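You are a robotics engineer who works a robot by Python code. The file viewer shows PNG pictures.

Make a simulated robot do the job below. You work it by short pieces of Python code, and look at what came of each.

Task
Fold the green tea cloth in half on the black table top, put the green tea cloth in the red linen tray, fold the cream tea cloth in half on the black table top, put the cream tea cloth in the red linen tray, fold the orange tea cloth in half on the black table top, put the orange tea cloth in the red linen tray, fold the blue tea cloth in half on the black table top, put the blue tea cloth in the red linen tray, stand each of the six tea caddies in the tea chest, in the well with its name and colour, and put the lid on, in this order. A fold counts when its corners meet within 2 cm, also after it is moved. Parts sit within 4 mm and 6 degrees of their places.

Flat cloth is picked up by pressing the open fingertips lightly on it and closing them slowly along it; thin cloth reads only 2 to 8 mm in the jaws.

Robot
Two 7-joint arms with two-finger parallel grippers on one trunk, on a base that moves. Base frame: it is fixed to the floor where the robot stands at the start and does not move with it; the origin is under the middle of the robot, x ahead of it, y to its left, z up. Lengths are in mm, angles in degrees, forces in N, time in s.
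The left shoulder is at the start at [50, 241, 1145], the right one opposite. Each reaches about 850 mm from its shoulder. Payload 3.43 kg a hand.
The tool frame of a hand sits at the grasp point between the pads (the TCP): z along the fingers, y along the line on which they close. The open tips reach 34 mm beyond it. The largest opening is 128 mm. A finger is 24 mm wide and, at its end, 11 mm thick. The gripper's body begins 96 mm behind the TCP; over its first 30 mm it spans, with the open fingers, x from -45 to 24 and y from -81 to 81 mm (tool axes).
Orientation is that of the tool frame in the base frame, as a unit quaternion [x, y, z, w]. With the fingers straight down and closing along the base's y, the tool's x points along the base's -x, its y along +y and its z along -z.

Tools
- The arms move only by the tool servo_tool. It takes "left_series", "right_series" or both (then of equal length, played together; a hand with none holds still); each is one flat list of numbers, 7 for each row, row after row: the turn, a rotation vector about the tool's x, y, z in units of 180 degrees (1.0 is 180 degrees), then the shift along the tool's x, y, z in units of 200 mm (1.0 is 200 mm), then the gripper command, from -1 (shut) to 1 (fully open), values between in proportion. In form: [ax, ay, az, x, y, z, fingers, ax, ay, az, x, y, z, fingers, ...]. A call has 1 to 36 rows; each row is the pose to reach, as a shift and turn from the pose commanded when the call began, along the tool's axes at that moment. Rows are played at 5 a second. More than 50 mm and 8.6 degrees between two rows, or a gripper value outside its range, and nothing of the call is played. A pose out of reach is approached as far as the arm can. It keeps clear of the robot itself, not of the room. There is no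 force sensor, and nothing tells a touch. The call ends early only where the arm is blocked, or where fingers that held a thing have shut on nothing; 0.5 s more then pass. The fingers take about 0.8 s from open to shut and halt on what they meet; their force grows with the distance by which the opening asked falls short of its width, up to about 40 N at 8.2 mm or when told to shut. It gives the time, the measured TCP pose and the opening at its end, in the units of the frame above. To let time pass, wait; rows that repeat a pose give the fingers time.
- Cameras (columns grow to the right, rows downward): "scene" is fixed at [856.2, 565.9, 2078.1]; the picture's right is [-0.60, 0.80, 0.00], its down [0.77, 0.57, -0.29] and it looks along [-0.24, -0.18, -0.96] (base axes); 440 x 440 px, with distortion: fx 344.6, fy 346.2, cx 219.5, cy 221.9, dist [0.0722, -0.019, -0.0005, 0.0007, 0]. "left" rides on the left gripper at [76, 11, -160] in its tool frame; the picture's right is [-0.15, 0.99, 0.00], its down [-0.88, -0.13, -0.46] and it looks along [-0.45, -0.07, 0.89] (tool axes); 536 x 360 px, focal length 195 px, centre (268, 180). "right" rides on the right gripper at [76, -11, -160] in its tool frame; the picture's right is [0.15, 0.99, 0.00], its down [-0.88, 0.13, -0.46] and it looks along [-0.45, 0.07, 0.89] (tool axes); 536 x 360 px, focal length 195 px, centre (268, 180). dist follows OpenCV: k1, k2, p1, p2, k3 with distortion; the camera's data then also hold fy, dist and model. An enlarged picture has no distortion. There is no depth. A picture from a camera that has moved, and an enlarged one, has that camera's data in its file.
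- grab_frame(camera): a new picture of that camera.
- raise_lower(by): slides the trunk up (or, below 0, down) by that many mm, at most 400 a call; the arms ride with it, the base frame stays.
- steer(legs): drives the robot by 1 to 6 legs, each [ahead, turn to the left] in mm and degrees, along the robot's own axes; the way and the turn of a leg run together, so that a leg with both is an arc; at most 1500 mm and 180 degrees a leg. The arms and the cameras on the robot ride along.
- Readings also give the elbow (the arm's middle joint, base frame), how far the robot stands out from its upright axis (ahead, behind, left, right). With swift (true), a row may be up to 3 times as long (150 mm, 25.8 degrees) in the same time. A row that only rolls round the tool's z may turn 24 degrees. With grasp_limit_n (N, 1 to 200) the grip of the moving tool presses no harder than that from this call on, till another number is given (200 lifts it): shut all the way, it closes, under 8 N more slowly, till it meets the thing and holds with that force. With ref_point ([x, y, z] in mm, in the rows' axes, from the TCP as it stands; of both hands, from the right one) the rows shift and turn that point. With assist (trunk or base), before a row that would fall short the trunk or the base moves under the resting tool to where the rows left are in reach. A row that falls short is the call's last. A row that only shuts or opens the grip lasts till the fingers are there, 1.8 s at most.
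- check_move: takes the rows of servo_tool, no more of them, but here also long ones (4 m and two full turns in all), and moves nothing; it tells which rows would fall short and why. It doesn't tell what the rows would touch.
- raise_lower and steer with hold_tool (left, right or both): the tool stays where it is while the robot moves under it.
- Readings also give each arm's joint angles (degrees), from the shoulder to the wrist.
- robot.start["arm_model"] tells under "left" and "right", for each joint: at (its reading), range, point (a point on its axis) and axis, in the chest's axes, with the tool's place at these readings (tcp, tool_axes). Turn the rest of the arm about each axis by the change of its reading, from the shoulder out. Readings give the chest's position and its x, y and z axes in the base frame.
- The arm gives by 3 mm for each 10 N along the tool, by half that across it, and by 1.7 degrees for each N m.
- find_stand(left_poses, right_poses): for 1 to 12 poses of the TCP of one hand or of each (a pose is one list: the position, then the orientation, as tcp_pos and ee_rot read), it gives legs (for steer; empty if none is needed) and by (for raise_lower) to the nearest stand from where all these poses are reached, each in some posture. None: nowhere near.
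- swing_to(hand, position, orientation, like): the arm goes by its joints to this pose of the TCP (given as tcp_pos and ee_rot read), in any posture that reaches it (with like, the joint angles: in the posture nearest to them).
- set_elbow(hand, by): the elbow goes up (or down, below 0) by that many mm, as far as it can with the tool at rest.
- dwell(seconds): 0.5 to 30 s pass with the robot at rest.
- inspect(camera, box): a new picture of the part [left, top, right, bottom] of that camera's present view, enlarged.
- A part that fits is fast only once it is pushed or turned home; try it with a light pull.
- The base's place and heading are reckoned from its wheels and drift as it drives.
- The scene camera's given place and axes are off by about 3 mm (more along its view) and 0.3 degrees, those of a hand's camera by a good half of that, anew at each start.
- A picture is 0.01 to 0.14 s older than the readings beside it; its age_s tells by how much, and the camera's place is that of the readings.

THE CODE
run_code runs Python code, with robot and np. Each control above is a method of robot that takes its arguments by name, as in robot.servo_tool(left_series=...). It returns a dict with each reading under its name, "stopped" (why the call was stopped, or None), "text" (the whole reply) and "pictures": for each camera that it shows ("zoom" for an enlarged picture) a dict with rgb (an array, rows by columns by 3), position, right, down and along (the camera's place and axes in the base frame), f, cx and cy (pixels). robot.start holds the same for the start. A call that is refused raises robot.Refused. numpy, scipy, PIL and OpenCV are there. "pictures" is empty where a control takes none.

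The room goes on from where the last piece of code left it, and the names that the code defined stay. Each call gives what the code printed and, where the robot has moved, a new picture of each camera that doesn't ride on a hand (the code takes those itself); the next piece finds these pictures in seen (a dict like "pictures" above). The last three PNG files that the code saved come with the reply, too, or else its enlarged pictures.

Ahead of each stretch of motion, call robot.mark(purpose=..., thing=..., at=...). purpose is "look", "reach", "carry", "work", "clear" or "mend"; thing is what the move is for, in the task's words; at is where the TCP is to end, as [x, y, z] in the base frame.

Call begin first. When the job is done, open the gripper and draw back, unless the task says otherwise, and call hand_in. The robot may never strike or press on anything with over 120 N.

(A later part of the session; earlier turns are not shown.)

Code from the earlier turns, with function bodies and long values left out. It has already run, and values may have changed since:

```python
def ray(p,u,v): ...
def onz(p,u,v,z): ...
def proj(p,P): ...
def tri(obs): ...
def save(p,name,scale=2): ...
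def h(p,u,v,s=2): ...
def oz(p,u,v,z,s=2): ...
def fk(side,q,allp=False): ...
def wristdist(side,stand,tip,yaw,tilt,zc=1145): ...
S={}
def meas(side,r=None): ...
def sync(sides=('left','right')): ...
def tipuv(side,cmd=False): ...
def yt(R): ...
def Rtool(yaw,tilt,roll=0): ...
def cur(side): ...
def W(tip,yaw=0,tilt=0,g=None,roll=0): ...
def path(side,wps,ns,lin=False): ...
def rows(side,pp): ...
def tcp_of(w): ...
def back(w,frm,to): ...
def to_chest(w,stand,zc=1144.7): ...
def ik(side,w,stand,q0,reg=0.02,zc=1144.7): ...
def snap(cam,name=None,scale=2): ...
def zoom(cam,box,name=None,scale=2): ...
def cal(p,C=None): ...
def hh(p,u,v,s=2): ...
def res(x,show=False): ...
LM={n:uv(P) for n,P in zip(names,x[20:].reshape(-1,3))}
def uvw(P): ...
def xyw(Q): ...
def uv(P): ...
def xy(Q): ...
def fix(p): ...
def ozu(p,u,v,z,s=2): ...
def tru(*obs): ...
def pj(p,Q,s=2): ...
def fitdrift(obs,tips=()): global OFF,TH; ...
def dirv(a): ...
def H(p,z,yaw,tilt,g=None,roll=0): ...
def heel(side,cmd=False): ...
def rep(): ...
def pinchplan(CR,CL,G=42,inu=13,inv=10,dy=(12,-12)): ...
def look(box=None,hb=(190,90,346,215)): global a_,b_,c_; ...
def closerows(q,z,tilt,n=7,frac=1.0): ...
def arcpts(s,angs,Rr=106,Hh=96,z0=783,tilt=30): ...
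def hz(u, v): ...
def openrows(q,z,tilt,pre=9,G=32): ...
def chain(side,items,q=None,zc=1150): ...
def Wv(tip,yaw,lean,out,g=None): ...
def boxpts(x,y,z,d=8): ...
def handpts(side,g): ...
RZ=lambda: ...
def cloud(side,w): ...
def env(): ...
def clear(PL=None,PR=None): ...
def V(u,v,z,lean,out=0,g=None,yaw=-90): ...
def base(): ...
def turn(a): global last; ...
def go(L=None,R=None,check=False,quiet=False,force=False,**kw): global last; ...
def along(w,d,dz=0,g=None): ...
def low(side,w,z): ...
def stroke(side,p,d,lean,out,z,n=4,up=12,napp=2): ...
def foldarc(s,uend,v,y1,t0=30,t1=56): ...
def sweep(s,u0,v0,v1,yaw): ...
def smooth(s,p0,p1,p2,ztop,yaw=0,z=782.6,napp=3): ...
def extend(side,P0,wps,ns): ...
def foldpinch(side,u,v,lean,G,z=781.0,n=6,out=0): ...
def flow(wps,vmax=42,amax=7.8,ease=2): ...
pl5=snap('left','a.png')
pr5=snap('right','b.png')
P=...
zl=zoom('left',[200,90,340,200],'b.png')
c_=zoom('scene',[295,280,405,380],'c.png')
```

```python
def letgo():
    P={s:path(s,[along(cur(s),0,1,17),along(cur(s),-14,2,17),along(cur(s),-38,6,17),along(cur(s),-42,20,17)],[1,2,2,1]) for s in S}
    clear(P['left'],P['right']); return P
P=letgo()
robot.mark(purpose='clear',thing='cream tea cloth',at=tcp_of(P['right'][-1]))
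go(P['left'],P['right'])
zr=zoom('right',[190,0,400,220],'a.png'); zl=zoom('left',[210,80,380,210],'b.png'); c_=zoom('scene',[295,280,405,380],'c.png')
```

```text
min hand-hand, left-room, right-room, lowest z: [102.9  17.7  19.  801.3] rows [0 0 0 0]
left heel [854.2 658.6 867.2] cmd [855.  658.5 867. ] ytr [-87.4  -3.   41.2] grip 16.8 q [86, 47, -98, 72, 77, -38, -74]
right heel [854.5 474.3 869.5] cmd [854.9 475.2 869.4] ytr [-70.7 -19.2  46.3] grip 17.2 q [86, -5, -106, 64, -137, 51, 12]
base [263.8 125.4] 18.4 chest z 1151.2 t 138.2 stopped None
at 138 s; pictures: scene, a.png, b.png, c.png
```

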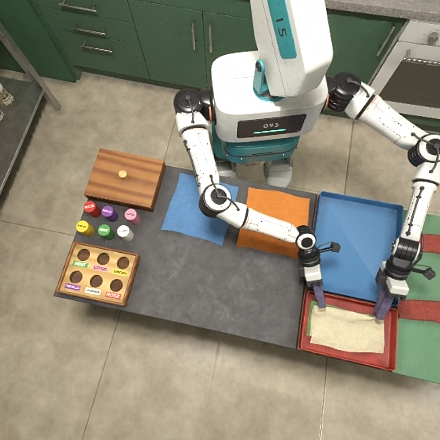

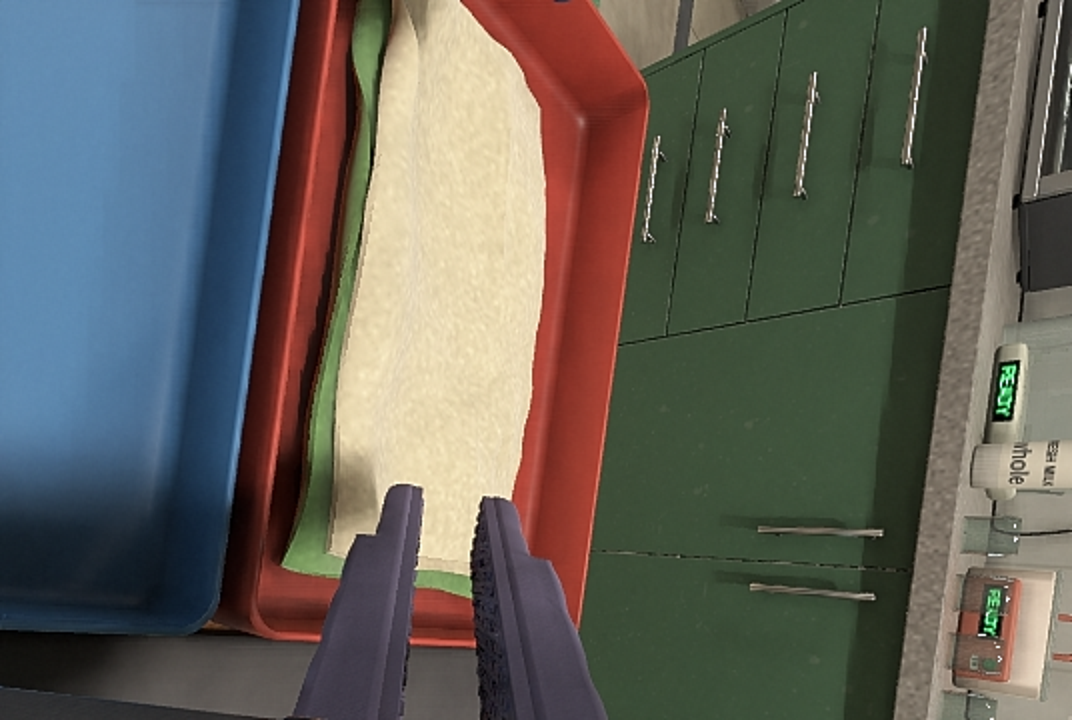

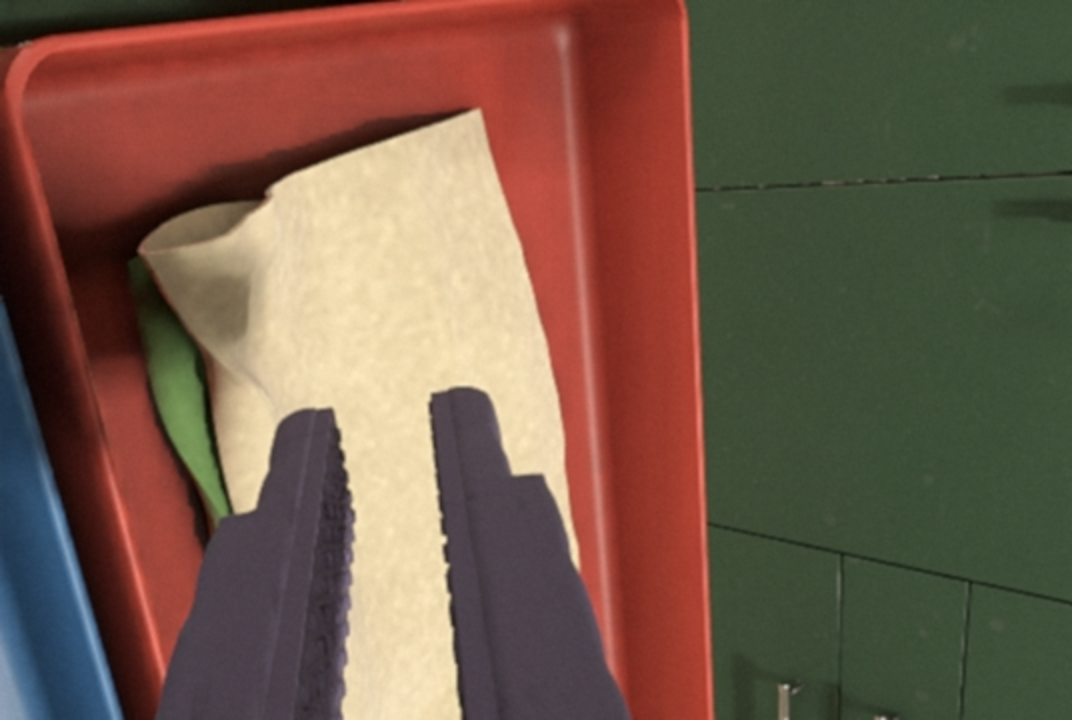

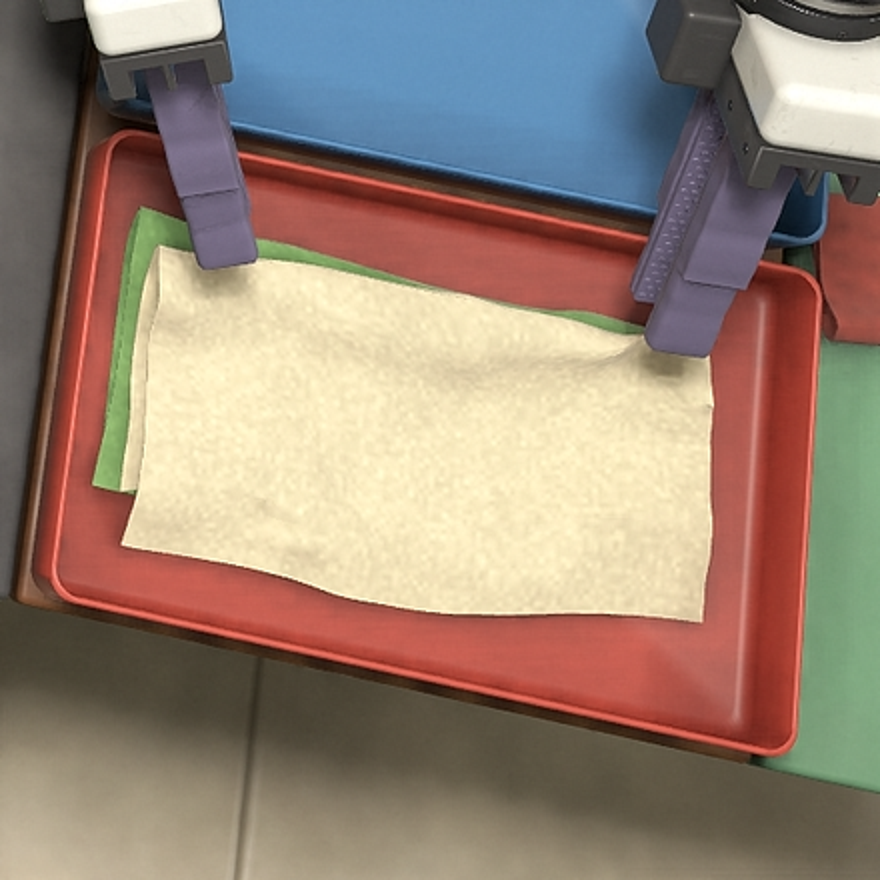

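```python
print('R low/top',ozu(c_,120,489,790),ozu(c_,121,545,790),'L top',tru((c_,702,622),(zl,480,109)),'green R',ozu(c_,92,486,789),'fold',ozu(c_,159,246,803),ozu(c_,450,292,803),ozu(zl,138,250,808))
def stroke2(side,p,d,lean,out,z,n=5,napp=3):
    a=low(side,V(p[0],p[1],800,lean,out,0),z); b=a.copy(); b[:2]+=d
    return np.vstack([path(side,[a+[-3,0,22,0,0,0,0],a],[napp,3]),[a+(b-a)*k/n for k in range(1,n+1)]])
P={'right':stroke2('right',(906,498),(-25,-8),30,42,788.0),'left':stroke2('left',(930,650),(-5,-14),10,44,788.0)}
clear(P['left'],P['right'])
robot.mark(purpose='work',thing='cream tea cloth',at=tcp_of(P['right'][-1]))
go(P['left'],P['right'])
zl=zoom('left',[210,80,380,210],'b.png'); c_=zoom('scene',[295,280,405,380],'c.png')
```

```text
R low/top [963.4 451.5 790. ] [986.2 454.9 790. ] L top (array([966.7, 702.1, 788.3]), [0.24322594746894996, 0.2432259474687374]) green R [964.5 439.7 789. ] fold [859.1 452.4 803. ] [852.9 579.4 803. ] [842.2 687.7 808. ]
min hand-hand, left-room, right-room, lowest z: [ 60.5  17.5  10.3 788. ] rows [10  5  5  5]
Traceback (most recent call last):
  File "code100", line 9, in <module>
    go(P['left'],P['right'])
    ~~^^^^^^^^^^^^^^^^^^^^^^
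  File "code60", line 11, in go
    if 'every row is in reach' not in t and not force: raise RuntimeError(t)
                                                       ^^^^^^^^^^^^^^^^^^^^^
RuntimeError: right hand would fall short: row 5, 6, 7 (row 5: the arm would meet the robot's body; short by 9.0 mm and 0.0 degrees; another posture of the arm reaches the last pose; with assist the robot looks for a place from which the rows are in reach)
at 138 s; pictures: scene
```

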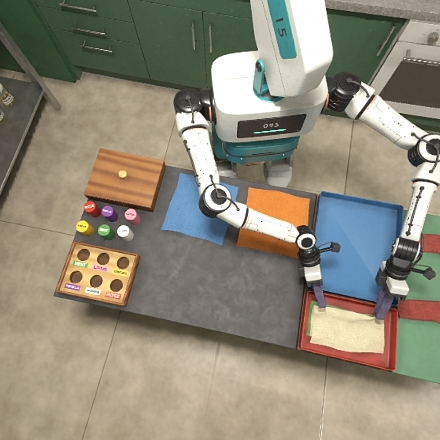

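```python
for lean,out,u,v in ((34,42,904,496),(34,45,904,498),(36,42,904,500),(33,40,900,496)):
    P={'right':stroke2('right',(u,v),(-24,-7),lean,out,788.0),'left':stroke2('left',(930,650),(-5,-14),10,44,788.0)}
    clear(P['left'],P['right']); go(P['left'],P['right'],check=True)
```

```text
min hand-hand, left-room, right-room, lowest z: [ 73.7  17.5  10.6 788. ] rows [10  5  5  5]
left 11 rows, max step [38.4  3.2]
right 11 rows, max step [30.   3.4]
every row is in reach
min hand-hand, left-room, right-room, lowest z: [ 73.   17.5   4.6 788. ] rows [10  5  5  5]
left 11 rows, max step [38.4  3.2]
right 11 rows, max step [30.3  3.5]
every row is in reach
min hand-hand, left-room, right-room, lowest z: [ 76.6  17.5   8.9 788. ] rows [10  5  5  5]
left 11 rows, max step [38.4  3.2]
right 11 rows, max step [30.8  4.4]
every row is in reach
min hand-hand, left-room, right-room, lowest z: [ 68.9  17.5  12.1 788. ] rows [10  5 10  5]
left 11 rows, max step [38.4  3.2]
right 11 rows, max step [28.8  3.2]
every row is in reach
at 138 s; pictures: scene
```

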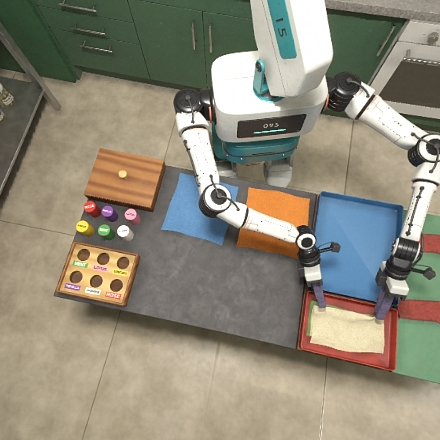

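```python
P={'right':stroke2('right',(904,496),(-24,-7),34,41,788.0),'left':stroke2('left',(930,650),(-5,-14),10,44,788.0)}
go(P['left'],P['right'])
zl=zoom('left',[210,80,380,210],'b.png'); c_=zoom('scene',[295,280,405,380],'c.png')
```

```text
left heel [923.4 647.6 799.1] cmd [923.6 647.3 799.3] ytr [-83.   -7.2  44.5] grip 0.0 q [78, 29, -101, 49, 68, -29, -66]
right heel [876.3 498.7 805.7] cmd [875.8 498.5 805.8] ytr [-66.4 -24.9  46.3] grip 0.0 q [76, -10, -106, 46, -138, 32, 5]
base [263.8 125.4] 18.4 chest z 1150.8 t 140.8 stopped None
at 141 s; pictures: scene, b.png, c.png
```

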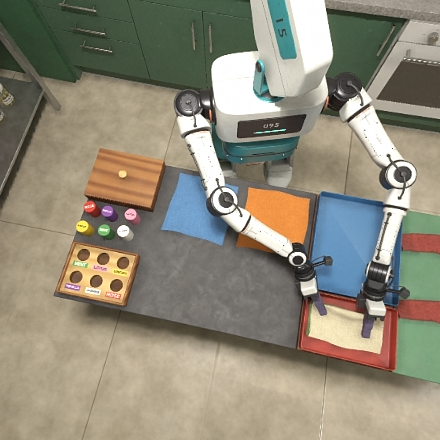

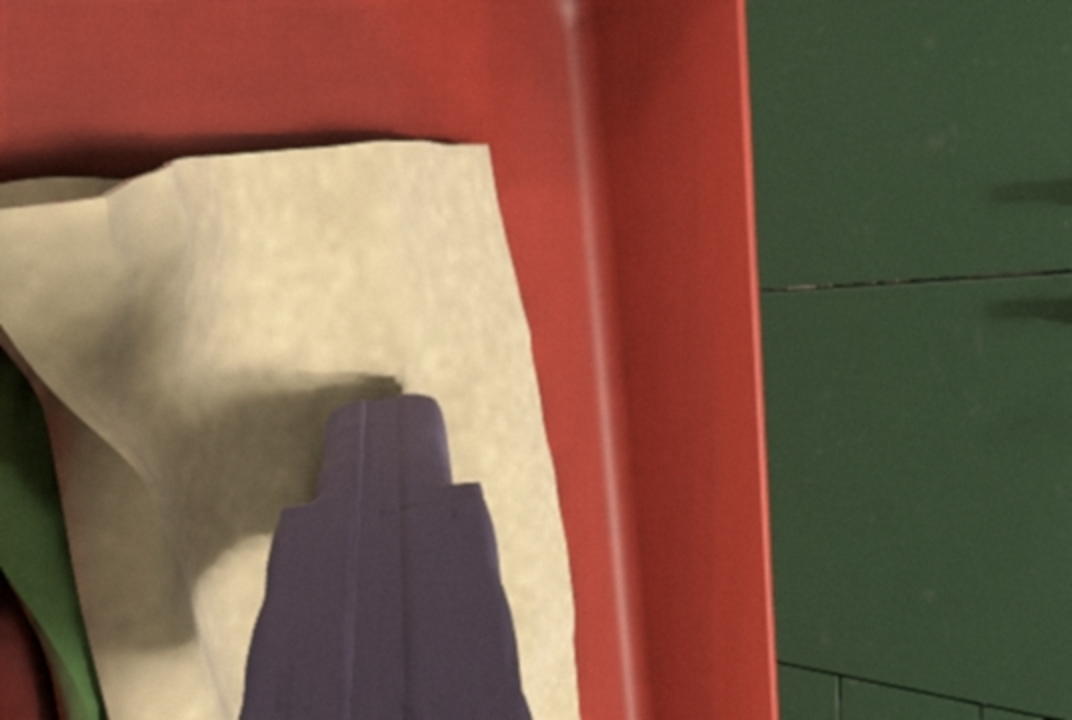

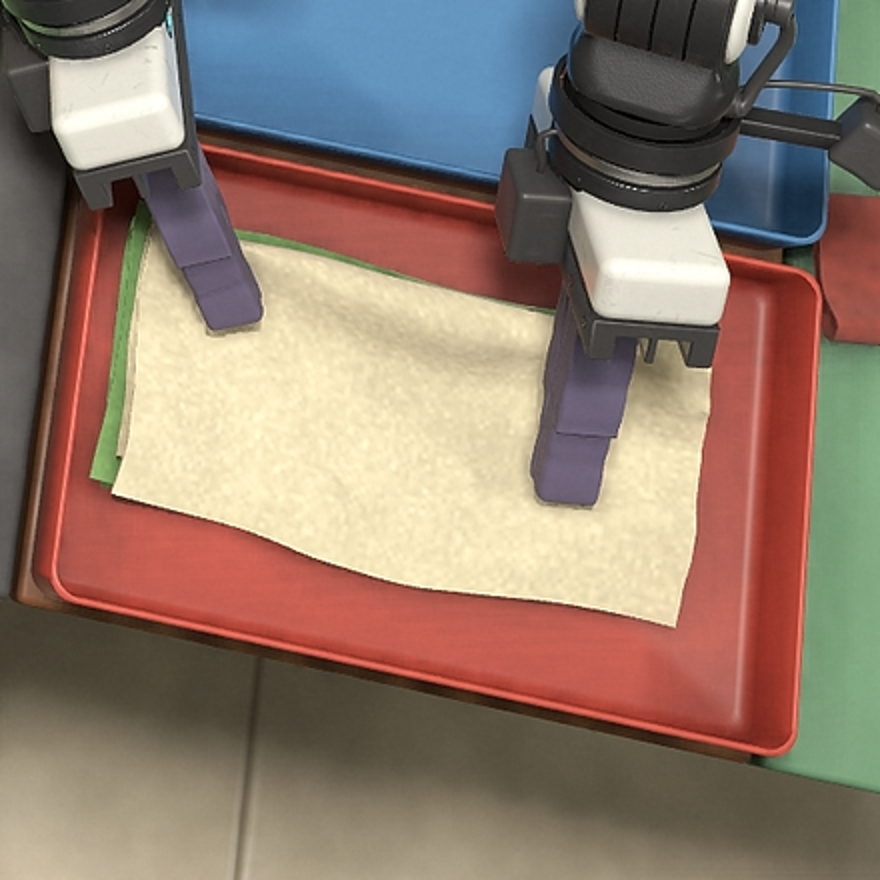

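```python
print('R low/top',ozu(c_,116,456,790),ozu(c_,111,494,790),'L top',tru((c_,677,627),(zl,488,145)),'green R',ozu(c_,89,477,789))
a=low('left',V(915,580,800,2,40,0),789.0); b=a+[-22,0,0,0,0,0,0]
PL=np.vstack([path('left',[cur('left')+[0,0,16,0,0,0,0],a+[0,10,18,0,0,0,0],a],[1,3,2]),a,(a+b)/2,b,b])
PR=path('right',[cur('right')+[0,0,20,0,0,0,0],V(850,440,890,28,38,0),V(820,380,900,20,25,0)],[1,4,5])
clear(PL,PR)
robot.mark(purpose='work',thing='cream tea cloth',at=tcp_of(b))
go(PL,PR)
zl=zoom('left',[210,0,380,200],'b.png'); c_=zoom('scene',[295,280,405,380],'c.png')
```

```text
R low/top [950.1 448.1 790. ] [966.2 448.  790. ] L top (array([970.8, 690.8, 789.8]), [0.5875226945423213, 0.5875226945426302]) green R [961.1 437.9 789. ]
min hand-hand, left-room, right-room, lowest z: [ 69.4  22.8  24.8 789. ] rows [1 8 0 5]
left heel [893.  592.  797.9] cmd [892.7 591.5 797.3] ytr [-88.6  -1.5  40.1] grip 0.0 q [80, 34, -101, 63, 74, -33, -68]
right heel [818.4 391.  907.4] cmd [818.3 390.8 907.5] ytr [-81.1 -18.1  26.6] grip 0.0 q [93, 7, -98, 79, -111, 64, 2]
base [263.9 125.3] 18.4 chest z 1151.1 t 143.3 stopped None
at 143 s; pictures: scene, b.png, c.png
```

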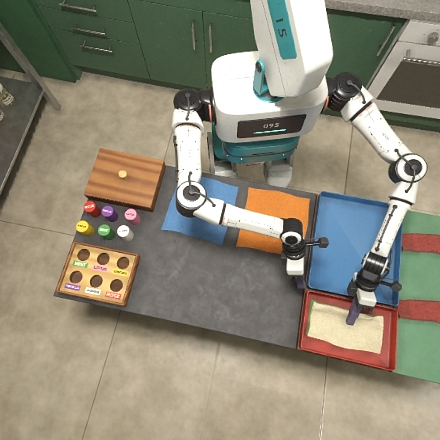

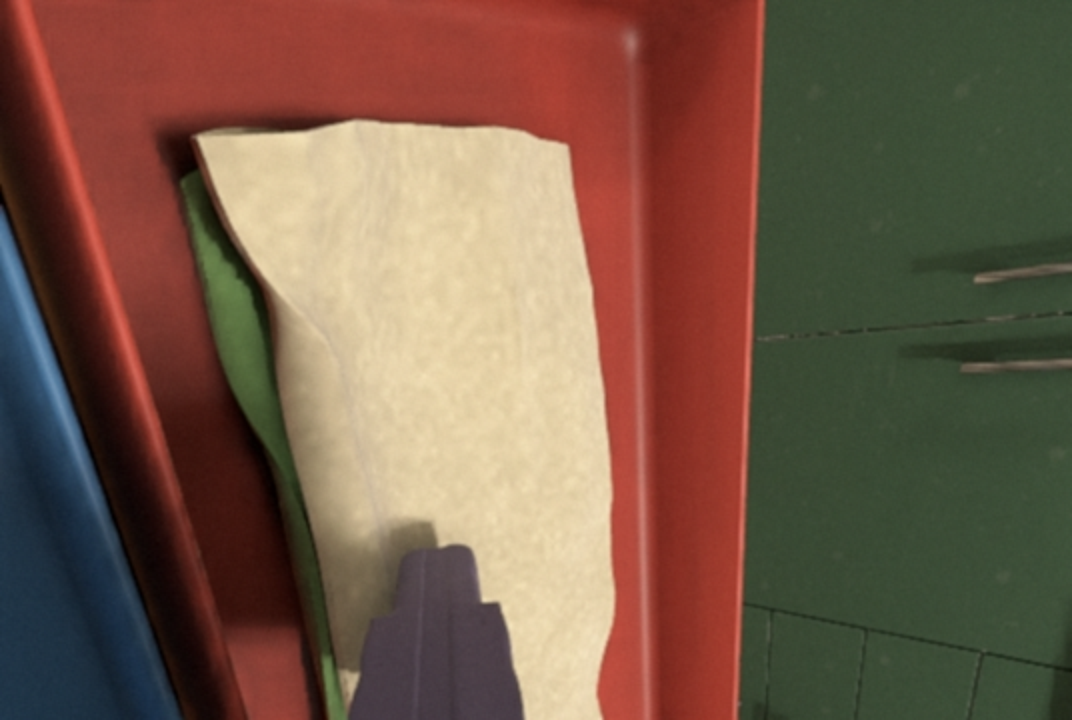

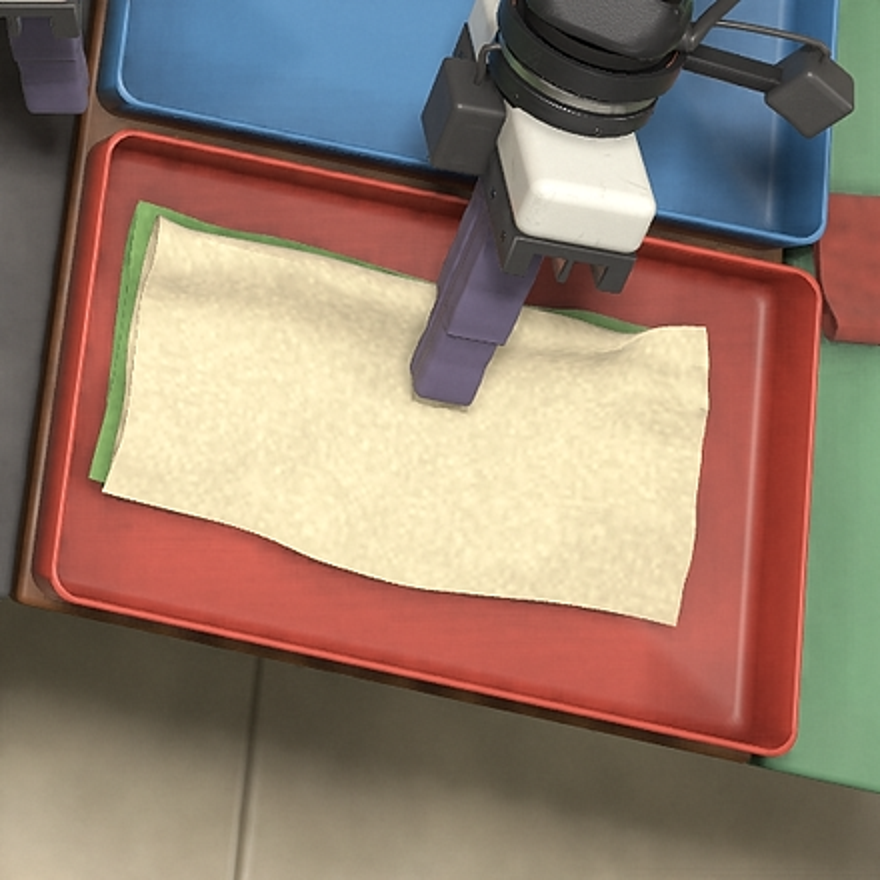

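```python
a=low('left',V(917,600,800,2,40,0),787.5); b=a+[-24,0,0,0,0,0,0]
PL=np.vstack([path('left',[cur('left')+[3,0,8,0,0,0,0],a+[0,0,8,0,0,0,0],a],[1,2,2]),a,(a+b)/2,b,b])
go(PL,None)
zl=zoom('left',[210,20,380,200],'b.png'); c_=zoom('scene',[295,280,405,380],'c.png')
```

```text
left heel [892.5 611.8 795.9] cmd [892.7 611.5 795.8] ytr [-88.6  -1.5  40.1] grip 0.0 q [78, 35, -98, 59, 77, -33, -74]
right heel [818.4 391.  907.3] cmd [818.3 390.8 907.5] ytr [-81.1 -18.1  26.6] grip 0.0 q [93, 7, -98, 79, -112, 64, 2]
base [263.8 125.4] 18.4 chest z 1151.1 t 145.3 stopped None
at 145 s; pictures: scene, b.png, c.png
```

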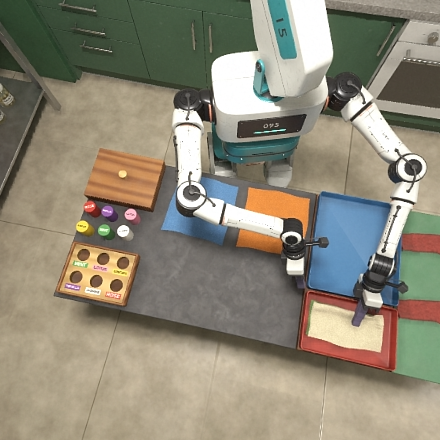

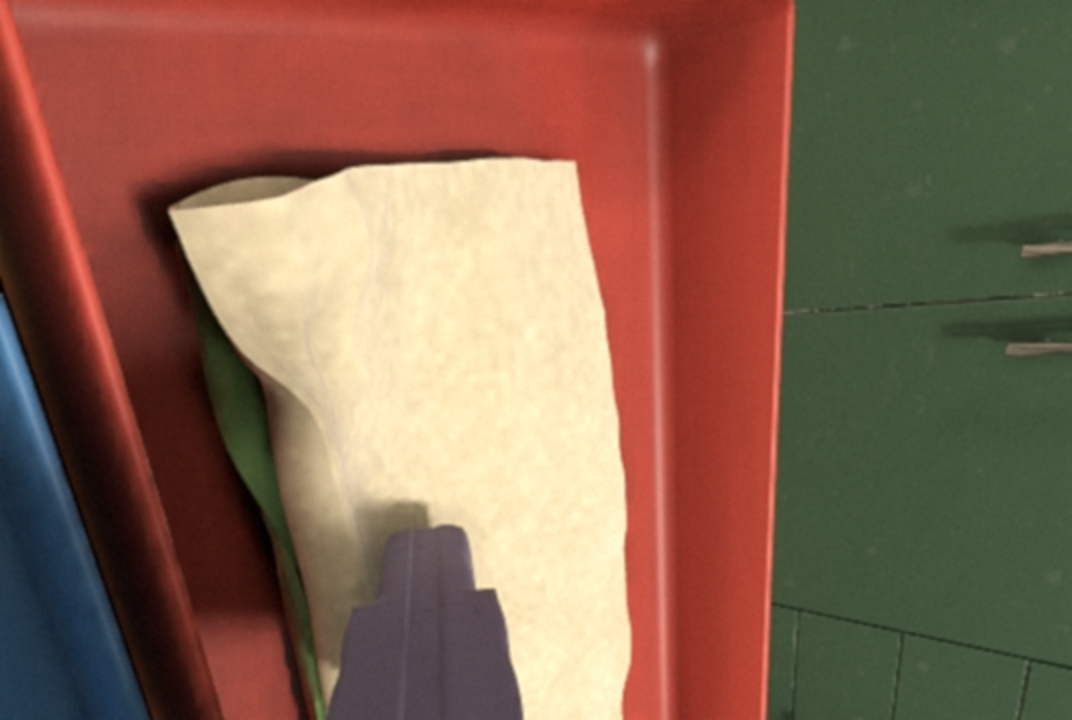

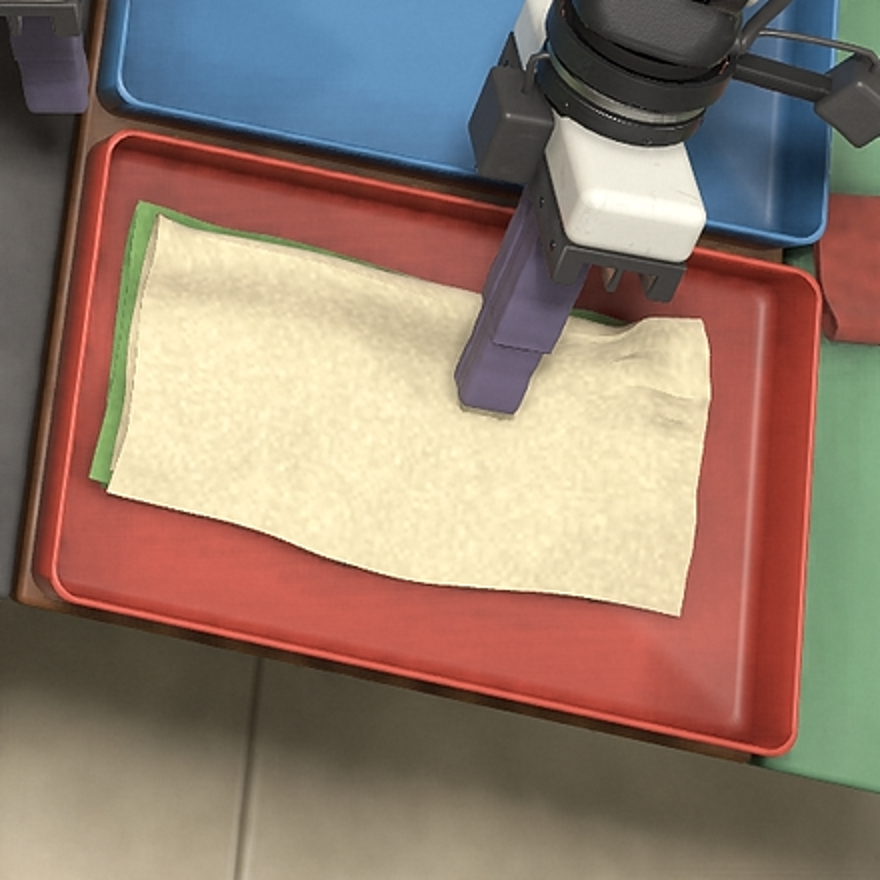

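```python
rep(); print(cur('left'),cur('right'))
full=snap('scene','full.png')
look([295,280,405,380],hb=(150,60,386,250))
```

```text
left heel [892.5 611.8 795.9] cmd [892.7 611.5 795.8] ytr [-88.6  -1.5  40.1] grip 0.0 q [78, 35, -98, 59, 77, -33, -74]
right heel [818.4 391.  907.3] cmd [818.3 390.8 907.5] ytr [-81.1 -18.1  26.6] grip 0.0 q [93, 7, -98, 79, -112, 64, 2]
base [263.8 125.4] 18.4 chest z 1151.1 t 145.3 stopped None
[893.  600.  795.5 -88.7  -1.5  40.    0. ] [820.  380.  903.9 -81.3 -18.1  26.4   0. ]
at 145 s; pictures: full.png, rl.png, s.png
```

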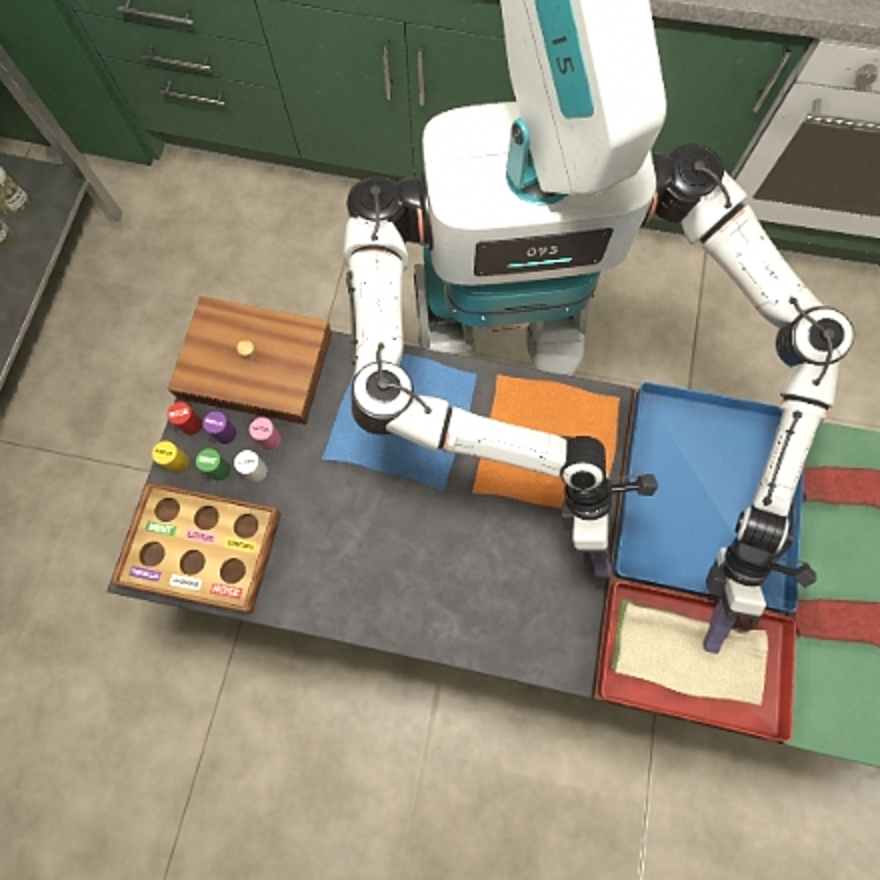

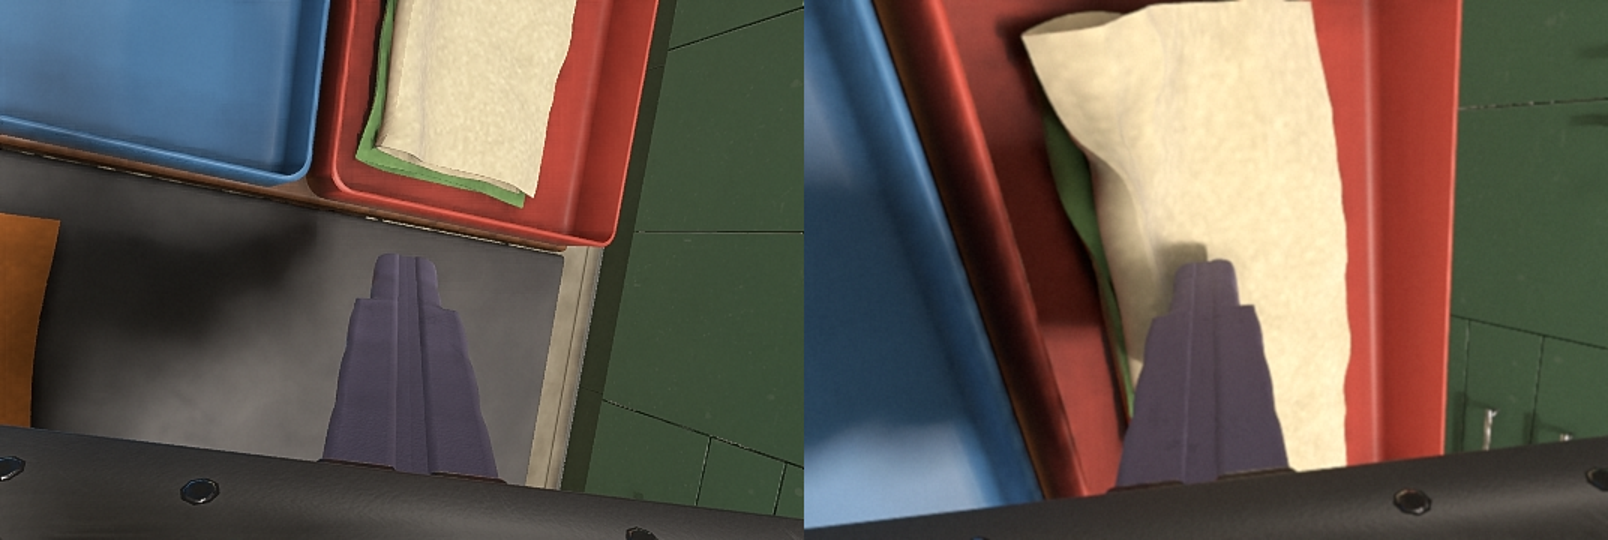

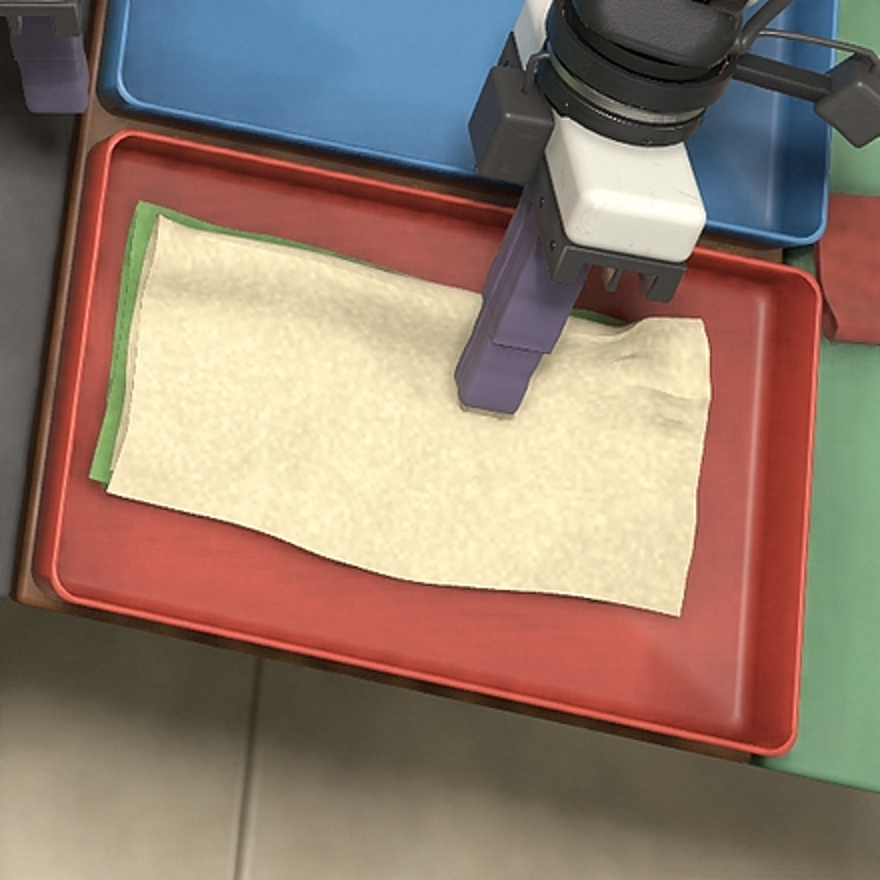

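```python
zr=zoom('right',(245,85,325,139),'zr.png',scale=2)
zl=zoom('left',(200,20,320,101),'zl.png',scale=2)
zs=zoom('scene',(360,312,396,364),'zs.png',scale=2)
for p in (zr,zl,zs): print(p['rgb'].shape, uv(p['position']))
```

```text
(360, 536, 3) [ 721.2  384.9 1087. ]
(360, 536, 3) [774.5 669.7 952.4]
(440, 440, 3) [1022.4  130.  2078.1]
at 145 s; pictures: zr.png, zl.png, zs.png
```

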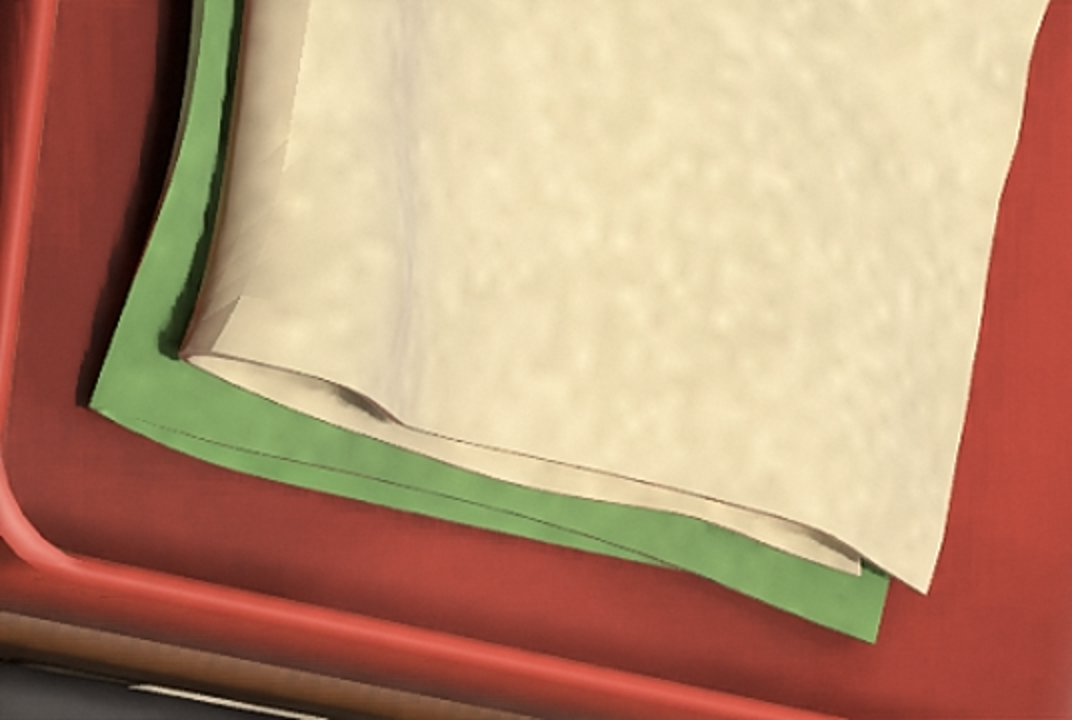

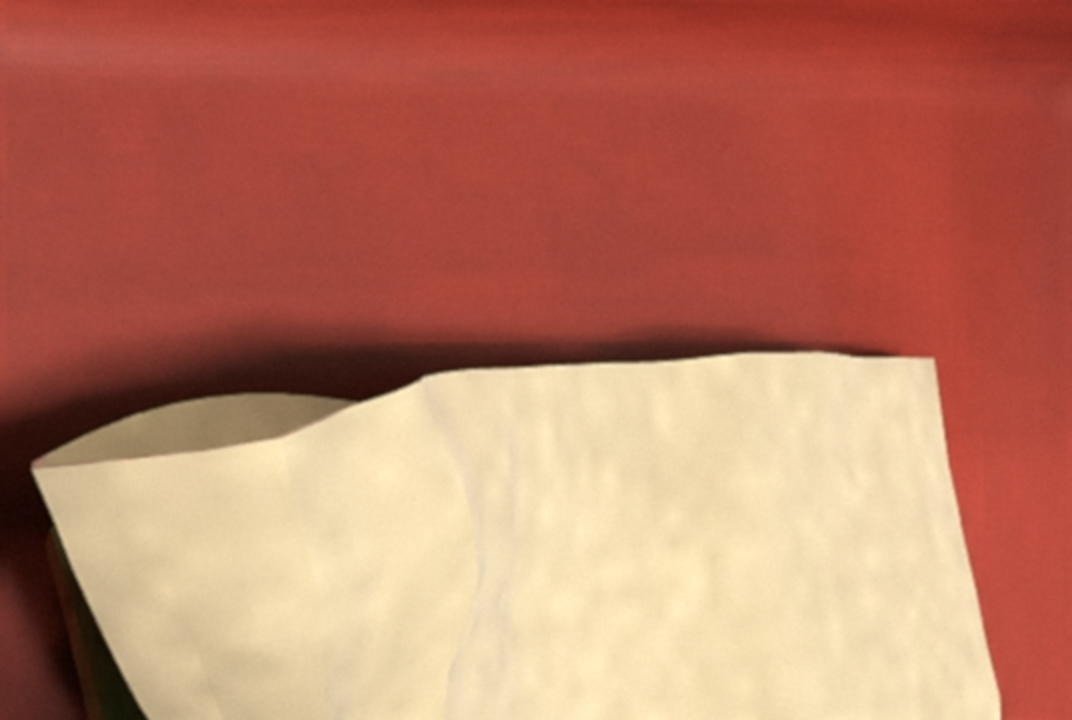

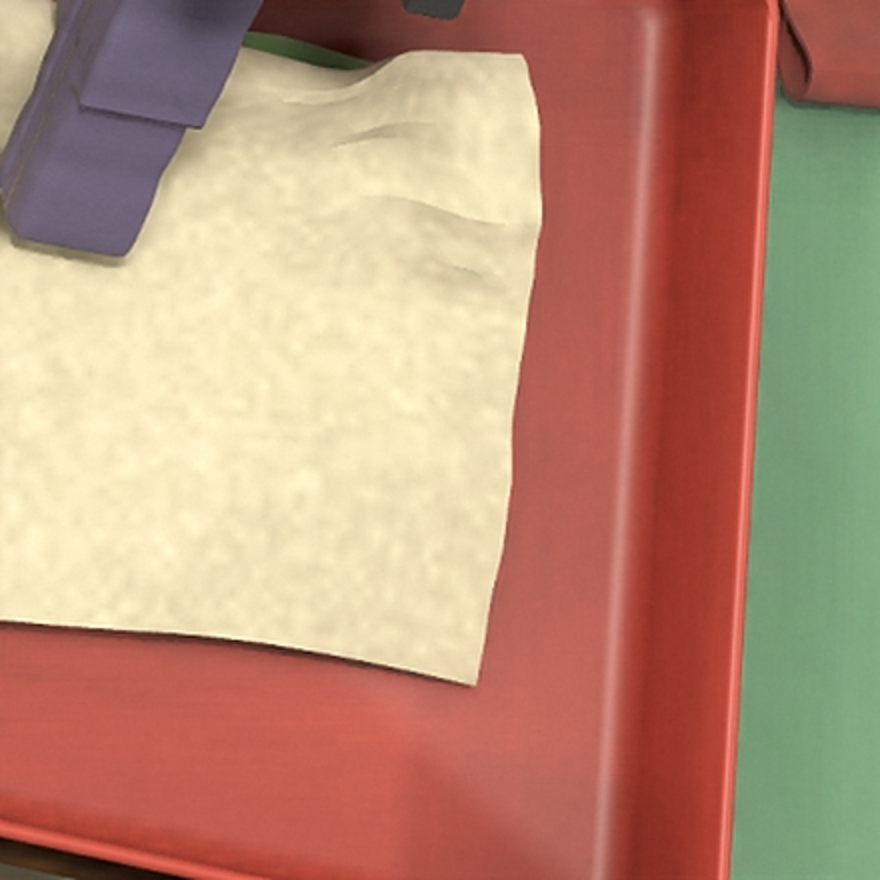

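```python
print('fold tip',tru((zl,35,467),(zs,523,55)))
print('corner',tru((zl,935,358),(zs,476,685)))
# edge curve: match each left-camera point with the best scene edge point
sc=np.array([(523,55),(533,90),(540,125),(541,170),(541,220),(536,260),(528,310),(520,370),(513,425),(512,480),(505,540),(494,595),(484,645),(476,685)],float)
t=np.linspace(0,len(sc)-1,200); scs=np.c_[np.interp(t,range(len(sc)),sc[:,0]),np.interp(t,range(len(sc)),sc[:,1])]
le=[(35,467),(120,461),(200,452),(283,438),(350,408),(425,378),(470,370),(550,366),(640,362),(700,358),(740,353),(820,352),(860,355),(935,358)]
def skew(p1,p2):
    o1,d1=ray(fix(zl),(p1[0]+.5)/2,(p1[1]+.5)/2); o2,d2=ray(fix(zs),(p2[0]+.5)/2,(p2[1]+.5)/2)
    n=np.cross(d1,d2); return (o2-o1)@n/np.linalg.norm(n)
E=[]
for p in le:
    e=np.array([abs(skew(p,q)) for q in scs]); k=e.argmin(); r=tru((zl,*p),(zs,*scs[k])); print(p,scs[k].round(),r,ozu(zl,*p,790))
for p in [(35,467),(100,432),(170,403),(240,393),(300,394),(355,402)]: print('bottom',p,[ozu(zl,*p,z).round().tolist() for z in (790,797,804)])
for p in [(183,356),(862,574),(928,594),(877,642),(888,575),(92,405)]: print('right',p,[ozu(zr,*p,z).round(1).tolist() for z in (787,791,795)])
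```

```text
fold tip (array([842.2, 687.1, 803.3]), [0.43324934726211534, 0.4332493472621096])
corner (array([966.3, 691.8, 790.1]), [0.1746993398528843, 0.17469933985265543])
(35, 467) [523.  55.] (array([842.2, 687.1, 803.3]), [0.43324934726211534, 0.4332493472621096]) [847.9 688.2 790. ]
(120, 461) [528.  71.] (array([846.2, 686. , 809.6]), [0.044426061293032164, 0.04442606129320889]) [856.  688.1 790. ]
(200, 452) [533.  92.] (array([850.7, 685.5, 814.2]), [0.04329369862083931, 0.043293698620937994]) [864.1 688.3 790. ]
(283, 438) [539. 119.] (array([856.3, 685.6, 817.5]), [0.06394223829530866, 0.06394223829530044]) [873.  688.9 790. ]
(350, 408) [541. 164.] (array([864.8, 687.7, 814.7]), [0.007123791171512352, 0.007123791171618008]) [881.  690.9 790. ]
(425, 378) [541. 219.] (array([875.2, 689.9, 811.2]), [0.029524158126745394, 0.029524158126752013]) [890.3 693.  790. ]
(470, 370) [537. 256.] (array([882.2, 690.7, 808.3]), [0.02312841825231357, 0.023128418252363704]) [896.  693.4 790. ]
(550, 366) [527. 318.] (array([894.5, 691.2, 804.5]), [0.003186531522337166, 0.0031865315222916117]) [906.2 693.4 790. ]
(640, 362) [518. 387.] (array([908. , 691.5, 801.8]), [0.022192357822644473, 0.022192357822656543]) [918.6 693.2 790. ]
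(700, 358) [513. 438.] (array([917.9, 691.8, 800.1]), [0.03949730047008549, 0.03949730047039726]) [927.3 693.2 790. ]
(740, 353) [512. 466.] (array([923.5, 692. , 800.2]), [0.03906753610622116, 0.03906753610621418]) [933.5 693.5 790. ]
(820, 352) [507. 524.] (array([934.8, 691.5, 800.8]), [0.014045395042050378, 0.014045395041913962]) [946.3 693.1 790. ]
(860, 355) [501. 558.] (array([941.5, 691. , 800.4]), [0.014972352849668361, 0.014972352849677415]) [953.  692.5 790. ]
(935, 358) [480. 667.] (array([962.8, 691.3, 792.9]), [0.010162926666302164, 0.01016292666640919]) [966.3 691.7 790. ]
bottom (35, 467) [[848.0, 688.0, 790.0], [845.0, 687.0, 797.0], [842.0, 687.0, 804.0]]
bottom (100, 432) [[855.0, 690.0, 790.0], [851.0, 690.0, 797.0], [848.0, 689.0, 804.0]]
bottom (170, 403) [[862.0, 692.0, 790.0], [858.0, 691.0, 797.0], [855.0, 690.0, 804.0]]
bottom (240, 393) [[869.0, 693.0, 790.0], [865.0, 692.0, 797.0], [861.0, 691.0, 804.0]]
bottom (300, 394) [[876.0, 692.0, 790.0], [871.0, 691.0, 797.0], [867.0, 690.0, 804.0]]
bottom (355, 402) [[882.0, 691.0, 790.0], [877.0, 690.0, 797.0], [872.0, 690.0, 804.0]]
right (183, 356) [[853.9, 453.1, 787.0], [852.1, 452.2, 791.0], [850.4, 451.2, 795.0]]
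right (862, 574) [[962.1, 447.5, 787.0], [958.9, 446.7, 791.0], [955.7, 445.8, 795.0]]
right (928, 594) [[974.6, 447.0, 787.0], [971.2, 446.2, 791.0], [967.8, 445.4, 795.0]]
right (877, 642) [[966.7, 438.8, 787.0], [963.5, 438.1, 791.0], [960.2, 437.4, 795.0]]
right (888, 575) [[966.8, 448.2, 787.0], [963.5, 447.4, 791.0], [960.2, 446.5, 795.0]]
right (92, 405) [[843.0, 444.9, 787.0], [841.4, 444.1, 791.0], [839.7, 443.3, 795.0]]
at 145 s; pictures: none, as the robot has not moved
```

```python
c0=cur('left')
for (u,v,lean,out) in [(932,670,8,44),(932,670,10,46),(925,670,8,42)]:
    a=low('left',V(u,v,800,lean,out,0),787.6); b=a+[-14,0,0,0,0,0,0]
    P=np.vstack([path('left',[c0+[2,3,16,0,0,0,0],a+[-3,-6,24,0,0,0,0],a],[2,3,3]),[a+(b-a)*k/4 for k in range(1,5)]])
    print(u,v,lean,out,a); go(L=P,check=True); clear(P,None)
    cl=cloud('left',a); print('lowest pts',cl[cl[:,2]<789.5].round(1).tolist())
```

```text
932 670 8 44 [932.  670.  797.1 -84.4  -5.7  44.3   0. ]
left 12 rows, max step [30.3  3.5]
every row is in reach
min hand-hand, left-room, right-room, lowest z: [137.   17.8  83.8 787.6] rows [0 7 0 7]
lowest pts [[924.5, 658.1, 787.6], [923.9, 664.1, 788.2], [923.4, 670.0, 788.8], [922.8, 675.9, 789.4]]
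932 670 10 46 [932.  670.  797.7 -82.8  -6.9  46.4   0. ]
left 12 rows, max step [29.6  4.8]
every row is in reach
min hand-hand, left-room, right-room, lowest z: [137.1  12.8  83.8 787.6] rows [0 7 0 8]
lowest pts [[925.2, 658.2, 787.6], [924.4, 664.1, 788.3], [923.7, 670.0, 789.0]]
925 670 8 42 [925.  670.  796.9 -84.6  -5.9  42.3   0. ]
left 12 rows, max step [29.  3.]
every row is in reach
min hand-hand, left-room, right-room, lowest z: [137.   23.4  83.8 787.6] rows [0 7 0 7]
lowest pts [[917.2, 658.1, 787.6], [916.6, 664.1, 788.2], [916.1, 670.0, 788.8], [915.5, 675.9, 789.5]]
at 145 s; pictures: scene
```

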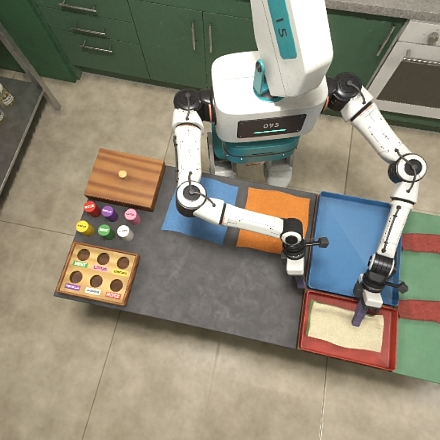

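```python
a=low('left',V(925,672,800,6,43,0),787.6); b=a+[-14,0,0,0,0,0,0]
P=np.vstack([path('left',[c0+[2,3,16,0,0,0,0],a+[-3,-6,24,0,0,0,0],a],[2,3,3]),[a+(b-a)*k/5 for k in range(1,6)]])
clear(P,None)
robot.mark(purpose='mend',thing='cream tea cloth',at=tcp_of(P[-1]))
go(L=P)
look([295,280,405,380],hb=(150,60,386,250))
zs=zoom('scene',(360,312,396,364),'zs.png',scale=2)
```

```text
min hand-hand, left-room, right-room, lowest z: [137.   22.7  83.8 787.6] rows [0 7 0 7]
left heel [910.1 683.2 797.7] cmd [910.2 683.4 797.6] ytr [-85.9  -4.4  43.4] grip 0.0 q [76, 32, -95, 43, 87, -29, -92]
right heel [818.4 390.8 907.2] cmd [818.3 390.8 907.5] ytr [-81.1 -18.1  26.6] grip 0.0 q [93, 7, -98, 79, -112, 64, 2]
base [263.8 125.4] 18.4 chest z 1151.4 t 148.3 stopped None
at 148 s; pictures: scene, rl.png, s.png, zs.png
```

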